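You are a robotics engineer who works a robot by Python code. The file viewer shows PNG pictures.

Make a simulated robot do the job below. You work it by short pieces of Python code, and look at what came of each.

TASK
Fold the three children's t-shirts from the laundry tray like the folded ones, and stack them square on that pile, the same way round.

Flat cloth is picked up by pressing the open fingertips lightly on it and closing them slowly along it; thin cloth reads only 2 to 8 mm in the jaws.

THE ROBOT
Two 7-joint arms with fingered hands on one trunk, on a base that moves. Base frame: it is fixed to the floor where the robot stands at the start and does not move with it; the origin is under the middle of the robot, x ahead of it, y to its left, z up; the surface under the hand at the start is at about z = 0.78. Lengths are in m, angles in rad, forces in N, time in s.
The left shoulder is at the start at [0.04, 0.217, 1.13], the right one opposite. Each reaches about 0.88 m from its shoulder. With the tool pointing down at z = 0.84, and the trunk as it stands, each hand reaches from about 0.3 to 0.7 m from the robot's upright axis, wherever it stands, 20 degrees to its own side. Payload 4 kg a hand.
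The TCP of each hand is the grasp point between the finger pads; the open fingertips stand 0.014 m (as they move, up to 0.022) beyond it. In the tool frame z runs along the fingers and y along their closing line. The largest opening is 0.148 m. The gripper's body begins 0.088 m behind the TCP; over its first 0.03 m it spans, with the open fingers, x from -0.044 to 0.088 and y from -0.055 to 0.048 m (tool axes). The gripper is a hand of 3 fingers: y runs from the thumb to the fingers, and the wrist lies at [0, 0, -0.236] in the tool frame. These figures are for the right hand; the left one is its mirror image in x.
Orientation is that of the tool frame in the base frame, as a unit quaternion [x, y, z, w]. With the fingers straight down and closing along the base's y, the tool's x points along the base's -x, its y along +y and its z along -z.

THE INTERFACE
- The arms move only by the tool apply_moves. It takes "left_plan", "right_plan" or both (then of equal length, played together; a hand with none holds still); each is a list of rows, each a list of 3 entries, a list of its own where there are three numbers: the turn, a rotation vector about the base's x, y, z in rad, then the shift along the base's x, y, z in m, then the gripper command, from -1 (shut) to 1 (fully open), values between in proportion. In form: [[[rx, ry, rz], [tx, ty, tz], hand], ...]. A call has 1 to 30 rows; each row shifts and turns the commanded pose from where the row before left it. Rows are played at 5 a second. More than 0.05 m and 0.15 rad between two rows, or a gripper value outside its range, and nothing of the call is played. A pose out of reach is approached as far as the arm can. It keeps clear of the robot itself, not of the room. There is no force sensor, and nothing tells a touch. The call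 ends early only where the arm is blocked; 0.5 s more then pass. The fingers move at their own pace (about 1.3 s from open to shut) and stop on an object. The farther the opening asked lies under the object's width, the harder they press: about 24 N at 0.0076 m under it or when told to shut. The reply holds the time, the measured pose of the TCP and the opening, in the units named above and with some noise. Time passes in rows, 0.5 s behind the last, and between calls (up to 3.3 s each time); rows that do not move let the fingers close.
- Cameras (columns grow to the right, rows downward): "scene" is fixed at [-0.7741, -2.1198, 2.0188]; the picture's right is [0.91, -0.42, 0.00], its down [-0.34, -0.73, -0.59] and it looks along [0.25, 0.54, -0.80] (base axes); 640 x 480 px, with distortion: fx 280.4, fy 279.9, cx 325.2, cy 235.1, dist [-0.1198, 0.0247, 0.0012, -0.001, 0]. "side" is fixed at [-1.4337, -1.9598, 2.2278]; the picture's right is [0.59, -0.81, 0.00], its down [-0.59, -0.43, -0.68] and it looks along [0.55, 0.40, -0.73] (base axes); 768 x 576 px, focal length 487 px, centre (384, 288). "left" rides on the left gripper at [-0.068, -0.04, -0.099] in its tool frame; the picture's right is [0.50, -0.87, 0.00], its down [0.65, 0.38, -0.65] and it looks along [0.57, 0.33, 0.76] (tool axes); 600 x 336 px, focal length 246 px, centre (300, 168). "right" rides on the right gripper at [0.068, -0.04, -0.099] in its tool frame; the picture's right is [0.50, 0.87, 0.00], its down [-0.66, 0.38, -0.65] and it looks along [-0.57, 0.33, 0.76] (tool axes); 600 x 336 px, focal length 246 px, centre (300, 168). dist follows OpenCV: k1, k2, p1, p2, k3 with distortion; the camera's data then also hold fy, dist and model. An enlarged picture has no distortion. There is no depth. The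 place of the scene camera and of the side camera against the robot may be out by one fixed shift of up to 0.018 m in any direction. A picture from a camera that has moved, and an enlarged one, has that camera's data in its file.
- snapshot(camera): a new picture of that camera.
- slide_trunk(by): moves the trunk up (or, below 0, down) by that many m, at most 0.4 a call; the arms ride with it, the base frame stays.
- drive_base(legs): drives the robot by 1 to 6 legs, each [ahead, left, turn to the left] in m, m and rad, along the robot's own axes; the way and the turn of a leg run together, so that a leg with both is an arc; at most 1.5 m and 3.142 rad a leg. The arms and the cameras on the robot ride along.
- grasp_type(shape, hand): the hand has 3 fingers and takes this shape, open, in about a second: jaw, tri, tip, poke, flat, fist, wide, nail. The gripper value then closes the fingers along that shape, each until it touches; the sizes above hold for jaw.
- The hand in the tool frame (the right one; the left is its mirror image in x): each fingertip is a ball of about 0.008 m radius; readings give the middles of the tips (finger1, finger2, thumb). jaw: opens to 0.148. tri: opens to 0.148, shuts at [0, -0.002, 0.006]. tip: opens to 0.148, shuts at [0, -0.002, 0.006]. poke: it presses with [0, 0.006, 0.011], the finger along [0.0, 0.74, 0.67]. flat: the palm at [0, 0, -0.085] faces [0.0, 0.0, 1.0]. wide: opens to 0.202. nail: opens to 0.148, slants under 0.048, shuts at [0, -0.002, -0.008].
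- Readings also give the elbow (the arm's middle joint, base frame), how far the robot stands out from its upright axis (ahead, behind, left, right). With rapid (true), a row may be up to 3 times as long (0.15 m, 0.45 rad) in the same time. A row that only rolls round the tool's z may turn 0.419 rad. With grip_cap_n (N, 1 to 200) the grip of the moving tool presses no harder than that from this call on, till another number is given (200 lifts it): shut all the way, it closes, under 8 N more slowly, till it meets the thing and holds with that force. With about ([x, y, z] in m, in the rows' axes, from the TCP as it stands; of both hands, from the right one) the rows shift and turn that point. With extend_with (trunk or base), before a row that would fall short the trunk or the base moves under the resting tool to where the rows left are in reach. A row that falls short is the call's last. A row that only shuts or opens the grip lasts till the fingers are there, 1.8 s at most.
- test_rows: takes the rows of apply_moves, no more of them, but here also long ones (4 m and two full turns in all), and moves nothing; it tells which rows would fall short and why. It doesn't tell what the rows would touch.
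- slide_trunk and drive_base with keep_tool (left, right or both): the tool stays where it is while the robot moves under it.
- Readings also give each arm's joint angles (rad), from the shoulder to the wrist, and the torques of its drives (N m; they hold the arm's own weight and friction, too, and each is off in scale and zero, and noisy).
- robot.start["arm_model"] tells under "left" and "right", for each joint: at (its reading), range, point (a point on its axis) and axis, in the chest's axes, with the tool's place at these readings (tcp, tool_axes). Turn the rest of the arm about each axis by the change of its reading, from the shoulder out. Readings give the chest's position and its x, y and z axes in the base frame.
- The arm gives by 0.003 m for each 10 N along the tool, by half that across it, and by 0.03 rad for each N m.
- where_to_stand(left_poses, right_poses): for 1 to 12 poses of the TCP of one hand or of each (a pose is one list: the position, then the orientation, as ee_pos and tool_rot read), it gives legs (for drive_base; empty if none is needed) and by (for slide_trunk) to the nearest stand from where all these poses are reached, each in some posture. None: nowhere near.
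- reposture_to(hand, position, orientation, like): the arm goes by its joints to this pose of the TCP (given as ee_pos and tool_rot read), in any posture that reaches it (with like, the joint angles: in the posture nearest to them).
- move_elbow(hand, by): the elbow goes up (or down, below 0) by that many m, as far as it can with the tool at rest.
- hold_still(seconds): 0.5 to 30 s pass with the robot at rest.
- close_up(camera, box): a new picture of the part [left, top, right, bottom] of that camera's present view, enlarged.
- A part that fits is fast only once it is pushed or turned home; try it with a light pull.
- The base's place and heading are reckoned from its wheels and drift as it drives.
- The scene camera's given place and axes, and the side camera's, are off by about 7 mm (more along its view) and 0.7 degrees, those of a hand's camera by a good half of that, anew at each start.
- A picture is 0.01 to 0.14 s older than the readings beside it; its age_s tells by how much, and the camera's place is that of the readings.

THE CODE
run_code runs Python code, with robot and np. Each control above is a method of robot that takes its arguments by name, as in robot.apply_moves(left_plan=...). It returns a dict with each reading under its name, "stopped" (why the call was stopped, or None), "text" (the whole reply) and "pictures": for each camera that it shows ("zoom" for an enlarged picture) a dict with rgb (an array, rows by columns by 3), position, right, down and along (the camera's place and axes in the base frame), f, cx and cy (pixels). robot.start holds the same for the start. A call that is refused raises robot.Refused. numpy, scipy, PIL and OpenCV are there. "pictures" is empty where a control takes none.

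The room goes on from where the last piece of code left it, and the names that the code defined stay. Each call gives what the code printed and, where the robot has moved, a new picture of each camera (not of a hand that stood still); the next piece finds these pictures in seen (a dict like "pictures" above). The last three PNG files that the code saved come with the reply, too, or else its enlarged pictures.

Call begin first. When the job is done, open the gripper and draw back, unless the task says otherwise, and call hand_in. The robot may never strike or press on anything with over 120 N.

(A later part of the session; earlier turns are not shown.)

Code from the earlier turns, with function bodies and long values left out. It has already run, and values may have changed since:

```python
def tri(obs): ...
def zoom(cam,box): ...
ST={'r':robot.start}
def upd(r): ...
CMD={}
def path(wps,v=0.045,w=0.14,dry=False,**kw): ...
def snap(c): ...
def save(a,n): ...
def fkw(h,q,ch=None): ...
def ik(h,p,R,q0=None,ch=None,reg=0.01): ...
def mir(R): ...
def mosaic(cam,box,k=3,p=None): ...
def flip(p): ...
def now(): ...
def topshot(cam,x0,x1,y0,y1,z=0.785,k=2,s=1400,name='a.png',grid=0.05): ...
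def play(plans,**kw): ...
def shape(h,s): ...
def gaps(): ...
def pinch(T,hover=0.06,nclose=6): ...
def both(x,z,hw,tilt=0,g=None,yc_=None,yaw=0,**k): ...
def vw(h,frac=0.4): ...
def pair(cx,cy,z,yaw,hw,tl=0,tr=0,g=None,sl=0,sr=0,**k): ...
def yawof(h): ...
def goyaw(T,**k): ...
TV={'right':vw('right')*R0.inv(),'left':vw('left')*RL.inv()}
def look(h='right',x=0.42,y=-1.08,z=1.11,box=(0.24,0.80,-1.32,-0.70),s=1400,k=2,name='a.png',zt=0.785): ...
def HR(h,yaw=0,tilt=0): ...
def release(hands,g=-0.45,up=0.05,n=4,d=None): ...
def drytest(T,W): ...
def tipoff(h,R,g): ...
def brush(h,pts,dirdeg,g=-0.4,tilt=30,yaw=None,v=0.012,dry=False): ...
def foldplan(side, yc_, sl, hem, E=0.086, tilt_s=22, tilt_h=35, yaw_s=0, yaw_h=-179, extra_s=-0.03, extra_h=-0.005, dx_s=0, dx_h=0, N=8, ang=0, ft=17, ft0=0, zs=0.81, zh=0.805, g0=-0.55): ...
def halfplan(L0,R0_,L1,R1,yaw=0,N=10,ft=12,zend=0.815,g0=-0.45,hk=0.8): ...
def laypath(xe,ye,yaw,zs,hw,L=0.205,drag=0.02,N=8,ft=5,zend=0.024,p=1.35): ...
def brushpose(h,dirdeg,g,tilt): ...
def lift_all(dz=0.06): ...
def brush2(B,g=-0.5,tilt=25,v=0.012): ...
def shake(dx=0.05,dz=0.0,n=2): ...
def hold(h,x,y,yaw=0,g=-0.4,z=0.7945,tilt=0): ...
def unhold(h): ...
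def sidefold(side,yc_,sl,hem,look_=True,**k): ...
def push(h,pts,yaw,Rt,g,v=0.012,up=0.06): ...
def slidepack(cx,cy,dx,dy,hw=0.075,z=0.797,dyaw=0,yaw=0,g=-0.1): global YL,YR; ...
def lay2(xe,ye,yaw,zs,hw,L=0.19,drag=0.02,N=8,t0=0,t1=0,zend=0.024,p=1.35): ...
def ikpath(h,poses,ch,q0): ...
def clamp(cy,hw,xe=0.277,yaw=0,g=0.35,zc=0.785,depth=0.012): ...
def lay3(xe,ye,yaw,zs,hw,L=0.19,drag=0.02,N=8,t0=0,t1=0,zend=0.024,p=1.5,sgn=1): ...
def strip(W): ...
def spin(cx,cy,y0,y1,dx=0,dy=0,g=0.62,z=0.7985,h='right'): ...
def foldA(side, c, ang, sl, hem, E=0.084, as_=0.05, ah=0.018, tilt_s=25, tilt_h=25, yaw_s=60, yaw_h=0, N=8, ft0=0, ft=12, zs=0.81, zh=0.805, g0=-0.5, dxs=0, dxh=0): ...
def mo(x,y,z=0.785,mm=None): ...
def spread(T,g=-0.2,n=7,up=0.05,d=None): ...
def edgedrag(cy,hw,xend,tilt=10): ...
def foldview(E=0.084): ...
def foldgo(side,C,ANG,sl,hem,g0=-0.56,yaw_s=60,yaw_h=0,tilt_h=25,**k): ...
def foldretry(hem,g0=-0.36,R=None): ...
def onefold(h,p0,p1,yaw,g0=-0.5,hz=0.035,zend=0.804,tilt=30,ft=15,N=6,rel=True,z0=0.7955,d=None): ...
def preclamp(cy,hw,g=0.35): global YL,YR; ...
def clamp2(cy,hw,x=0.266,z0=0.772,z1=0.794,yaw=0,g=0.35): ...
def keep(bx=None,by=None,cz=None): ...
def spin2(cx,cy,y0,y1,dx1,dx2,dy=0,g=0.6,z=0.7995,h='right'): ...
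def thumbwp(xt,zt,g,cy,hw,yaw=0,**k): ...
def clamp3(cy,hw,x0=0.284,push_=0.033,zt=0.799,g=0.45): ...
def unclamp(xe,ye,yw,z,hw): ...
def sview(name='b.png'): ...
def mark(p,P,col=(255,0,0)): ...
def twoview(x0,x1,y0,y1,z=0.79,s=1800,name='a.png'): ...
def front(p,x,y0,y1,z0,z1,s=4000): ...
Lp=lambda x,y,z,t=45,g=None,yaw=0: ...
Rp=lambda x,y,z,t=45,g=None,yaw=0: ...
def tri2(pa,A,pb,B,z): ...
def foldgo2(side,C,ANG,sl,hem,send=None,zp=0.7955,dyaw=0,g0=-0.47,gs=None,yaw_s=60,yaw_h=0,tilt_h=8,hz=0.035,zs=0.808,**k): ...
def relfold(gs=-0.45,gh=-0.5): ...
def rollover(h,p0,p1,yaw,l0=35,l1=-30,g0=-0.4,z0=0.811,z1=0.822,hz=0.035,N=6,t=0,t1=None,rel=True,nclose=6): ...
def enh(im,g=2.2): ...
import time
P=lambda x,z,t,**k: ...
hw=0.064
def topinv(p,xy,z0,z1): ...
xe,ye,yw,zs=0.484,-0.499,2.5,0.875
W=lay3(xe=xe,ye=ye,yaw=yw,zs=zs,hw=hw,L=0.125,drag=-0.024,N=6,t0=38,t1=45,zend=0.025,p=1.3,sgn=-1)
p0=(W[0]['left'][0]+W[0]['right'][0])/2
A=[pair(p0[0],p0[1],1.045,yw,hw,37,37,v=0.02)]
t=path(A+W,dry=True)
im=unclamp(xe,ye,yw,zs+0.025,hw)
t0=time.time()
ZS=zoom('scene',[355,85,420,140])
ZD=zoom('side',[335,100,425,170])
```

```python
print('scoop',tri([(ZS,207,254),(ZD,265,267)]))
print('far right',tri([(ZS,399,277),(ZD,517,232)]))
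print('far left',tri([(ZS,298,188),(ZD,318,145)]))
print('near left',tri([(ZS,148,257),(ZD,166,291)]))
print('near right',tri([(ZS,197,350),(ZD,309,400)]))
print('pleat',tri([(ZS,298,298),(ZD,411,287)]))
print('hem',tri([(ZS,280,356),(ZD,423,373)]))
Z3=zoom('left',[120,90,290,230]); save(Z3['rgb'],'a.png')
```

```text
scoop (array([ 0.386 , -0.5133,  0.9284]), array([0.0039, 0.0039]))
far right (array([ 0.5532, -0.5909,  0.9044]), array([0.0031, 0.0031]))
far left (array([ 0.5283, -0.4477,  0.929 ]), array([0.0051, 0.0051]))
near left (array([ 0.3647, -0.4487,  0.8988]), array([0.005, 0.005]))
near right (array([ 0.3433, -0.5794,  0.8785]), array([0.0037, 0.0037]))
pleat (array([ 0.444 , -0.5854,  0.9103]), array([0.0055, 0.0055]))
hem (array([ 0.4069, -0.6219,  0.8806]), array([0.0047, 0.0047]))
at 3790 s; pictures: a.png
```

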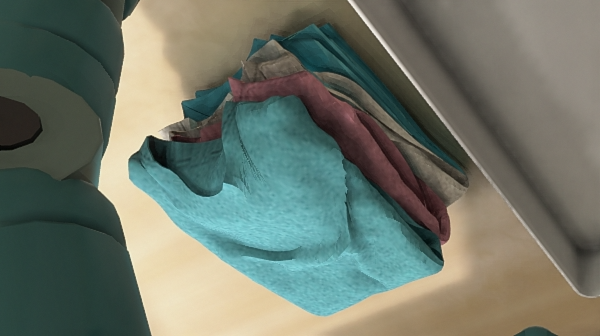

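```python
t0=time.time()
shape('right','jaw'); g=0.2
goyaw({'right':([0.497,-0.497,1.01],95,None,g)})
W=[{'right':([0.497,-0.497,0.945],None,None),'v':0.03},{'right':([0.497,-0.497,0.903],None,None),'v':0.012},{'right':([0.497,-0.497,0.903],None,None),'n':2},{'right':([0.497,-0.497,0.95],None,None),'v':0.016},{'right':([0.49,-0.497,1.03],None,None),'v':0.04}]
t=path(W,dry=True); print(t[:200])
if 'short' not in t: path(W)
goyaw({'right':([0.40,-0.58,1.19],0,TV['right'],1)}); shape('right','wide')
m=topshot('right',0.34,0.68,-0.66,-0.33,z=0.905,s=2600)
ZS=zoom('scene',[355,85,420,140]); save(ZS['rgb'],'b.png'); ZD=zoom('side',[335,100,425,170]); save(ZD['rgb'],'c.png')
print(time.time()-t0,now())
```

```text
!! ['right hand out of reach, approached as far as the arm can: row 13 (row 13: the arm is stretched; short by 0.016 m and 0.105 rad)']
right hand would fall short: row 2, 3, 4 (row 2: the arm is stretched; short by 0.027 m and 0.0 rad; no clear posture reaches the last pose from here; it does with the base 0.1 m ahead and 0.0 to the 
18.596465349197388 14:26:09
at 3798 s; pictures: scene, right, side, a.png, b.png, c.png
```

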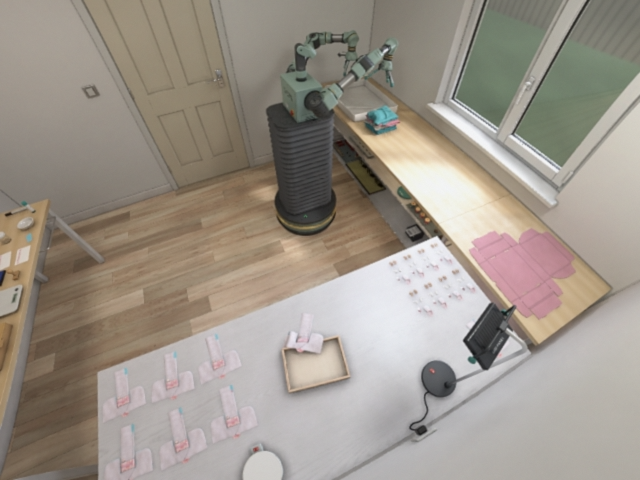

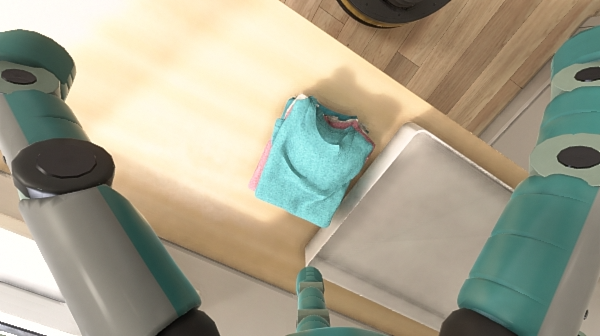

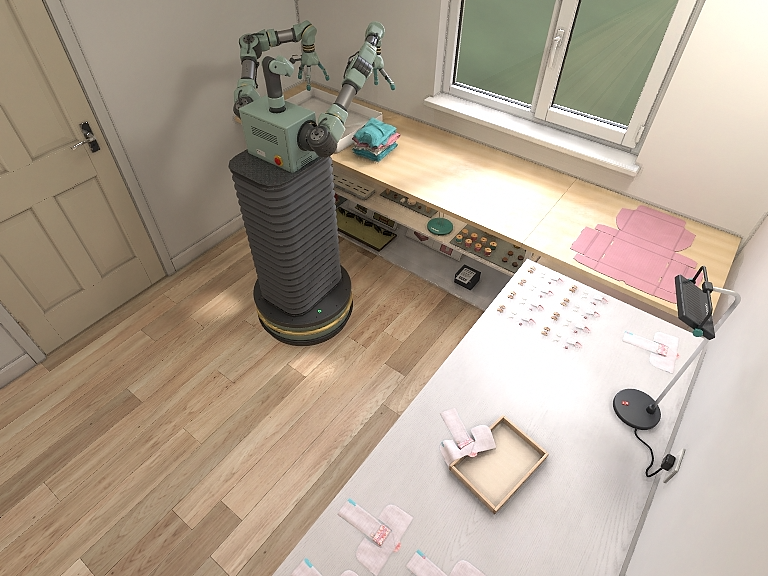

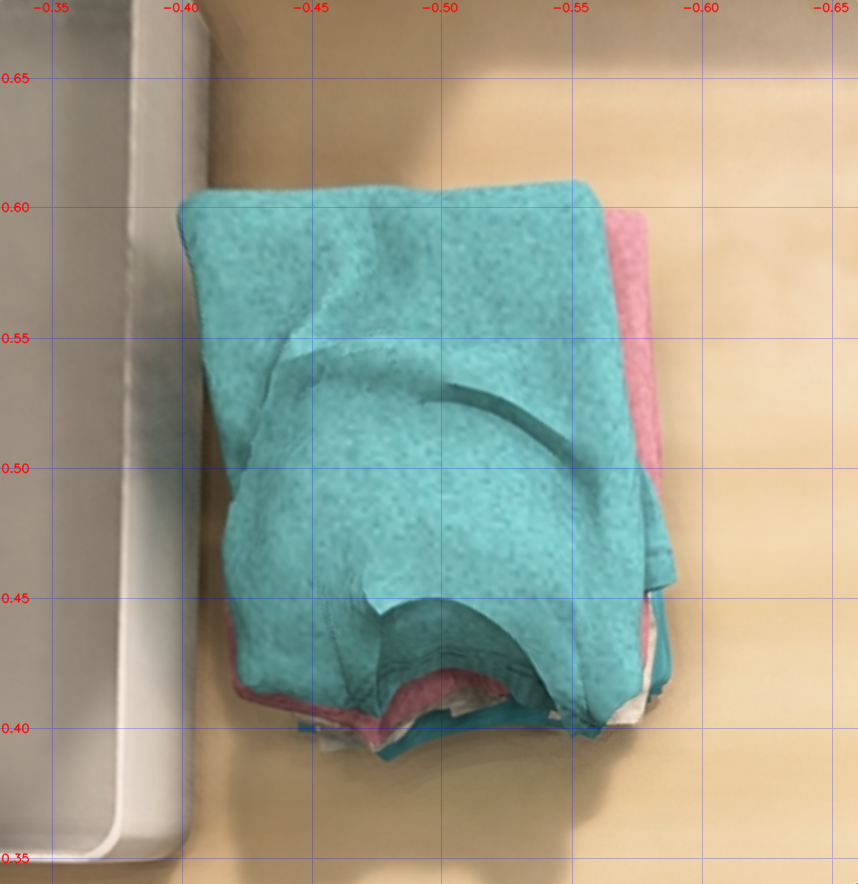

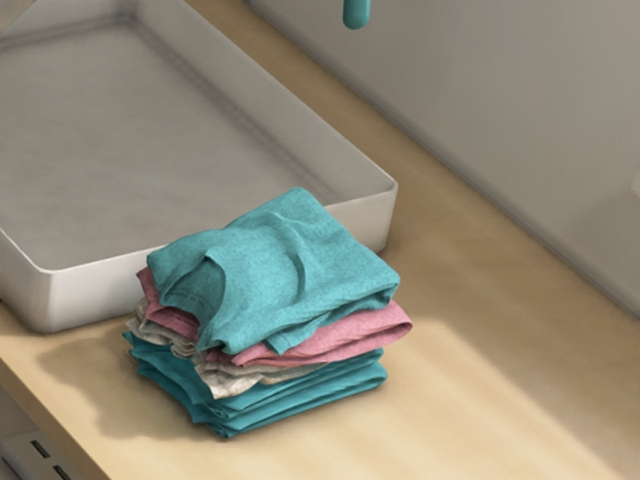

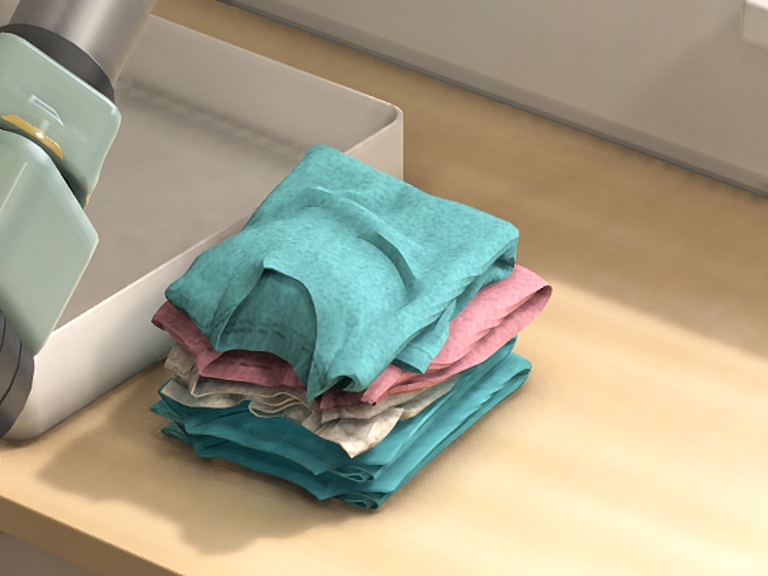

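```python
t0=time.time()
upd(robot.drive_base(legs=[[0.11,0,0]])); CMD.clear(); print(ST['r']['robot x, y, heading'])
shape('right','jaw'); g=0.2
ok=goyaw({'right':([0.497,-0.497,1.02],95,None,g)})
Rp=HR('right',95)
W=[{'right':([0.497,-0.497,0.945],Rp,None),'v':0.03},{'right':([0.497,-0.497,0.903],None,None),'v':0.012},{'right':([0.497,-0.497,0.903],None,None),'n':2},{'right':([0.497,-0.497,0.95],None,None),'v':0.016},{'right':([0.49,-0.497,1.03],None,None),'v':0.04}]
t=path(W,dry=True); print(ok,t[:200])
if ok and 'short' not in t: path(W)
goyaw({'right':([0.40,-0.58,1.19],0,TV['right'],1)}); shape('right','wide')
m=topshot('right',0.34,0.68,-0.66,-0.33,z=0.905,s=2600)
ZS=zoom('scene',[355,85,420,140]); save(ZS['rgb'],'b.png'); ZD=zoom('side',[335,100,425,170]); save(ZD['rgb'],'c.png')
print(time.time()-t0,now())
```

```text
[-0.0519, -0.4883, -0.009]
True every row is in reach
right fingertips at the last pose, as now bent (base frame): [[0.465, -0.546, 1.023], [0.457, -0.456, 1.023], [0.54, -0.494, 1.023]]
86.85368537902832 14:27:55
at 3813 s; pictures: scene, right, left, side, a.png, b.png, c.png
```

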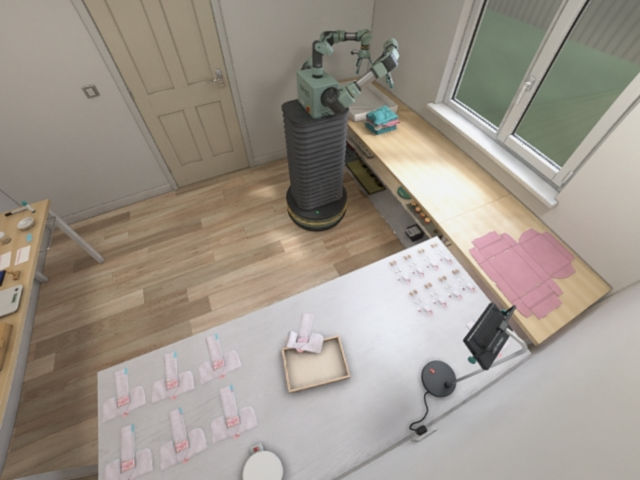

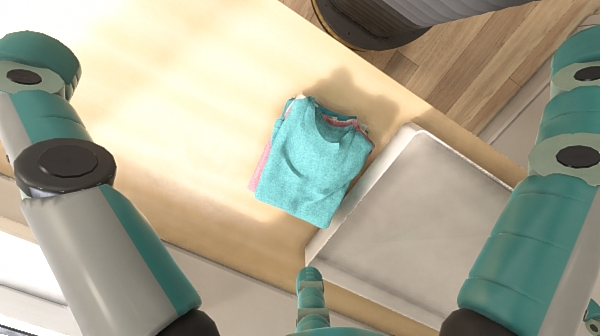

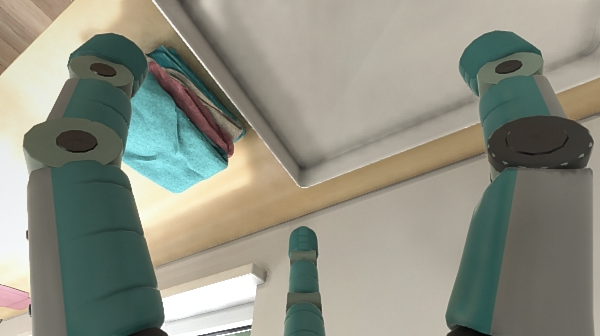

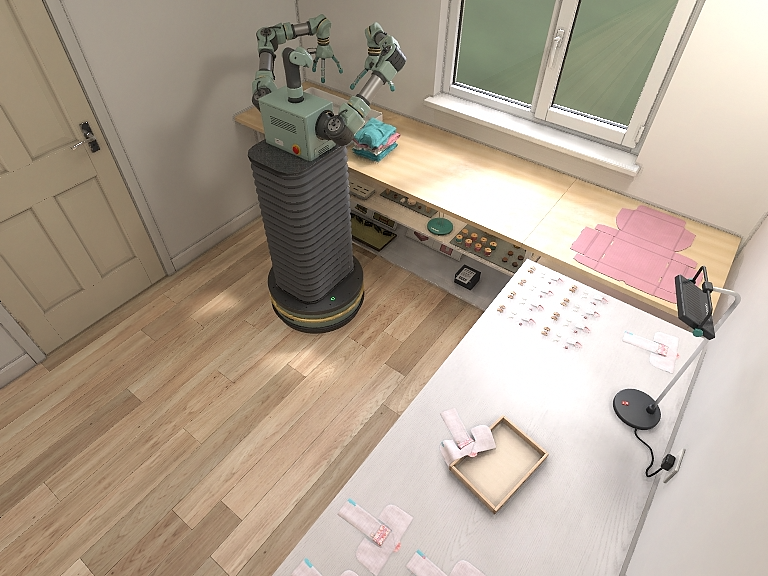

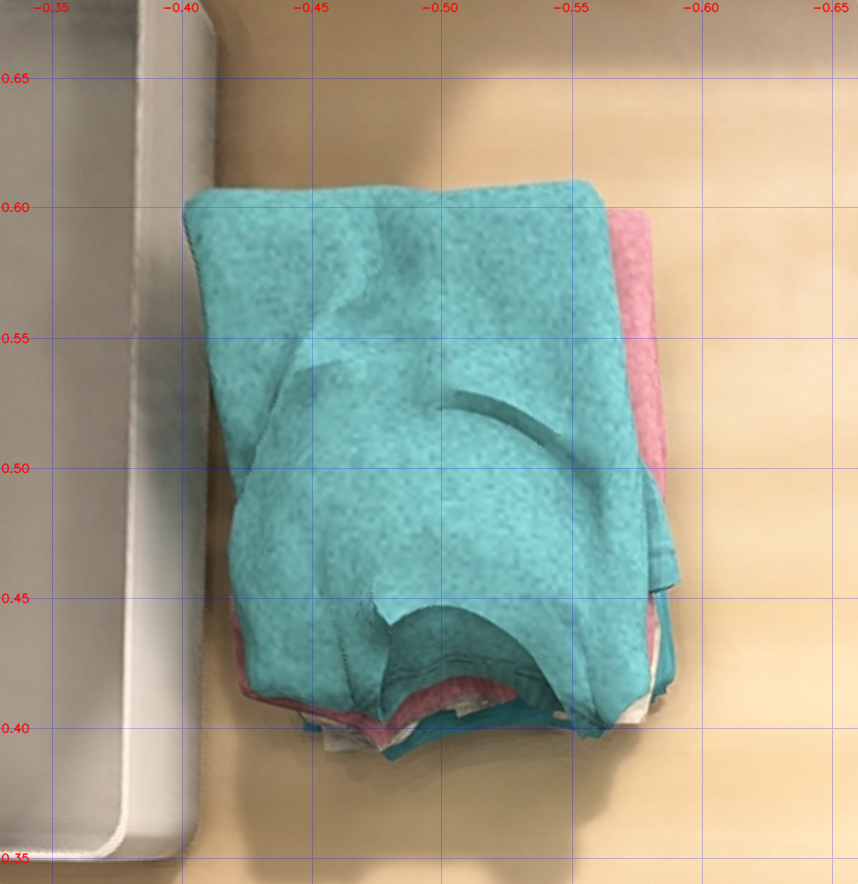

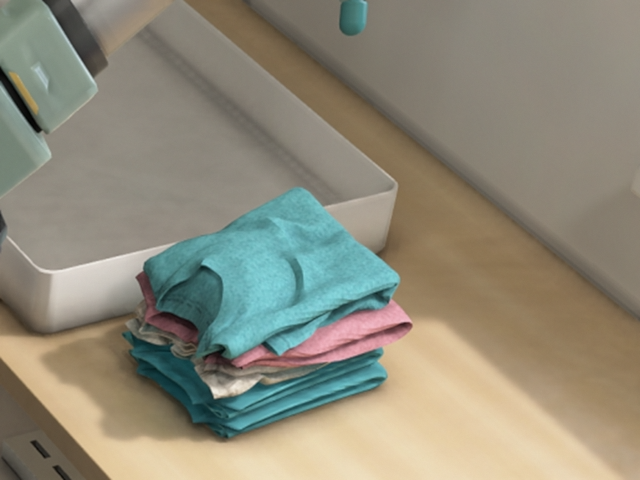

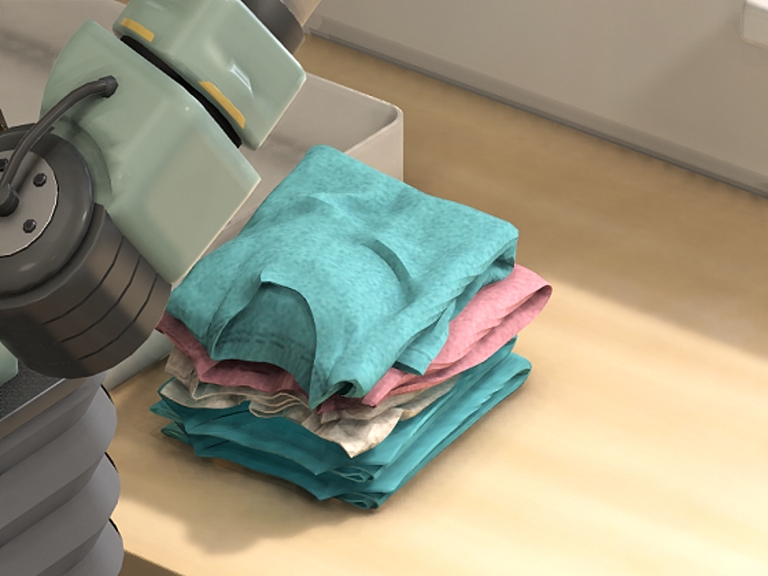

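```python
t0=time.time()
shape('right','jaw'); g=0.45
ok=goyaw({'right':([0.515,-0.495,1.02],95,None,g)})
c=[0.515,-0.495]
W=[{'right':([*c,0.945],Rp,None),'v':0.03},{'right':([*c,0.888],None,None),'v':0.012},{'right':([*c,0.888],None,None),'n':2},{'right':([*c,0.95],None,None),'v':0.016},{'right':([0.50,-0.497,1.03],None,None),'v':0.04}]
t=path(W,dry=True); print(ok,t[:200])
if ok and 'short' not in t: path(W)
goyaw({'right':([0.40,-0.58,1.19],0,TV['right'],1)}); shape('right','wide')
m=topshot('right',0.34,0.68,-0.66,-0.33,z=0.90,s=2600)
shape('right','jaw')
upd(robot.drive_base(legs=[[-0.30,0,0]])); CMD.clear()
upd(robot.hold_still(seconds=2))
ZS=zoom('scene',[355,85,420,140]); save(ZS['rgb'],'b.png'); ZD=zoom('side',[335,100,425,170]); save(ZD['rgb'],'c.png')
print(gaps(),ST['r']['left_ee_pos'],ST['r']['right_ee_pos'],time.time()-t0,now())
```

```text
True every row is in reach
right fingertips at the last pose, as now bent (base frame): [[0.472, -0.553, 1.024], [0.462, -0.448, 1.024], [0.56, -0.492, 1.024]]
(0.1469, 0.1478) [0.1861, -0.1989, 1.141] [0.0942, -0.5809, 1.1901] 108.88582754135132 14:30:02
at 3831 s; pictures: scene, right, left, side, a.png, b.png, c.png
```

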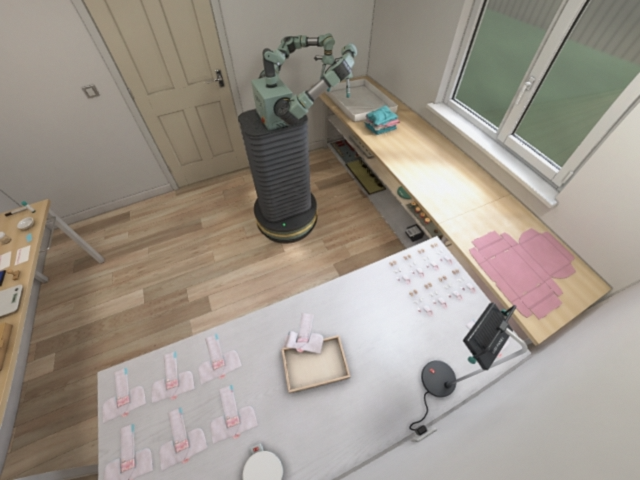

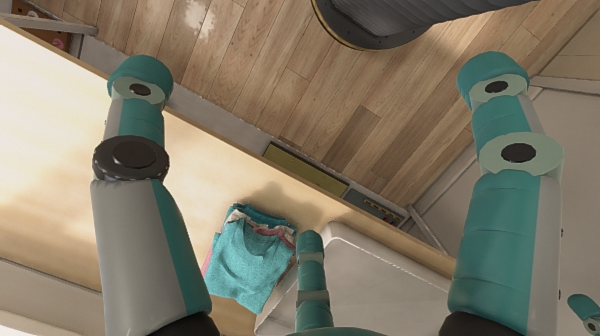

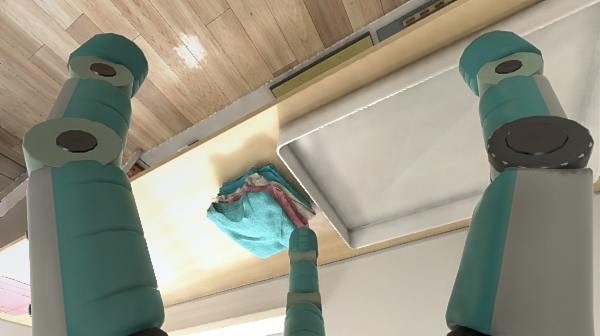

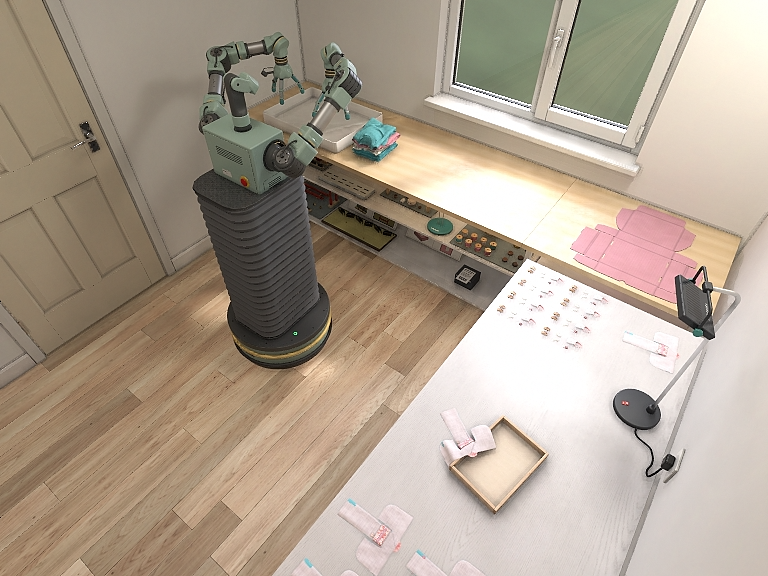

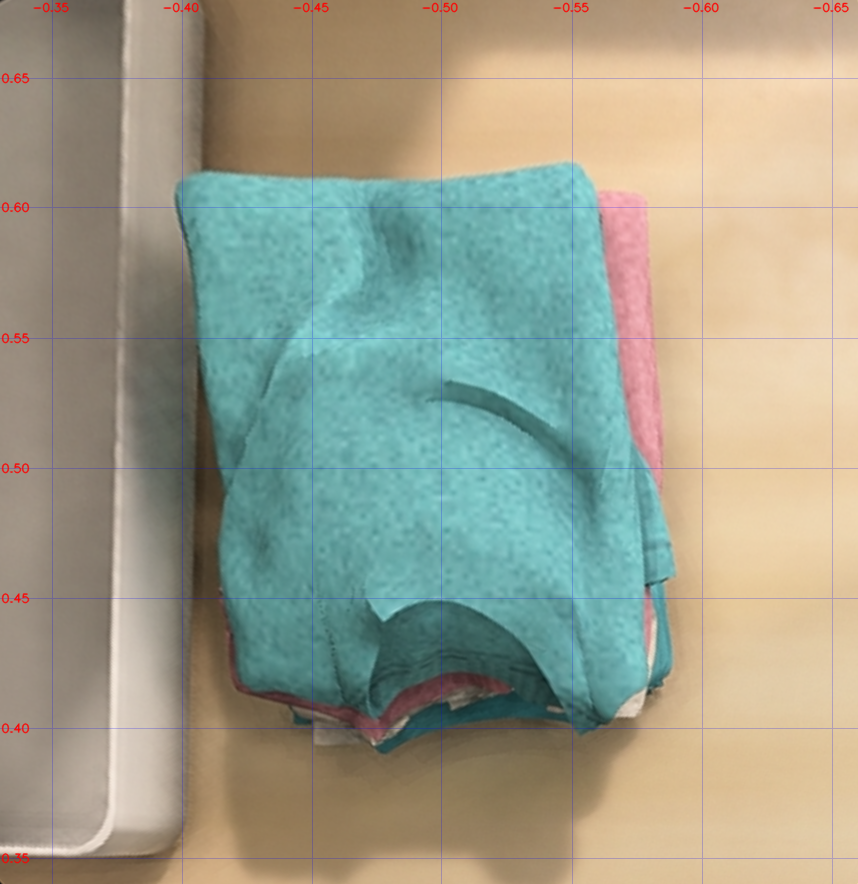

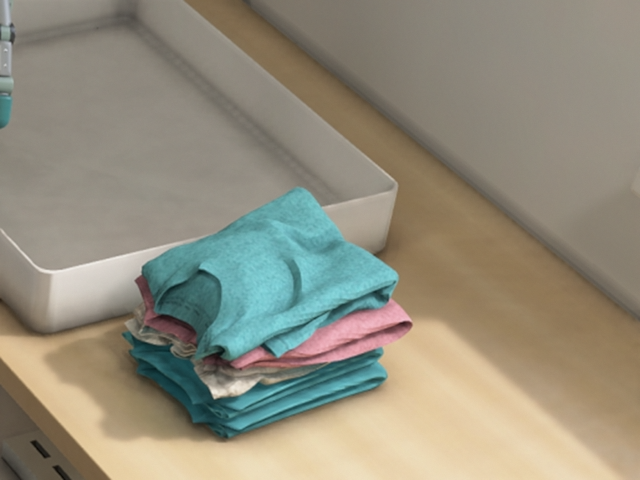

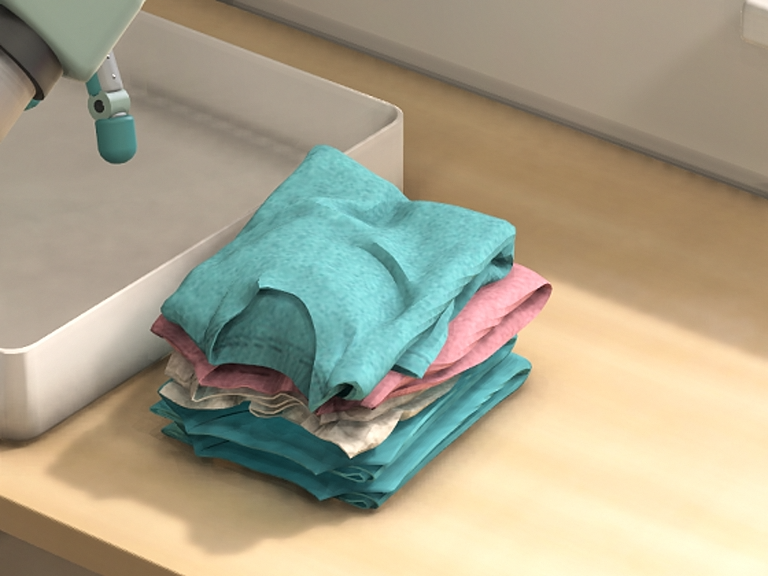

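Request:
hand_in()

```text
Handed in.
```

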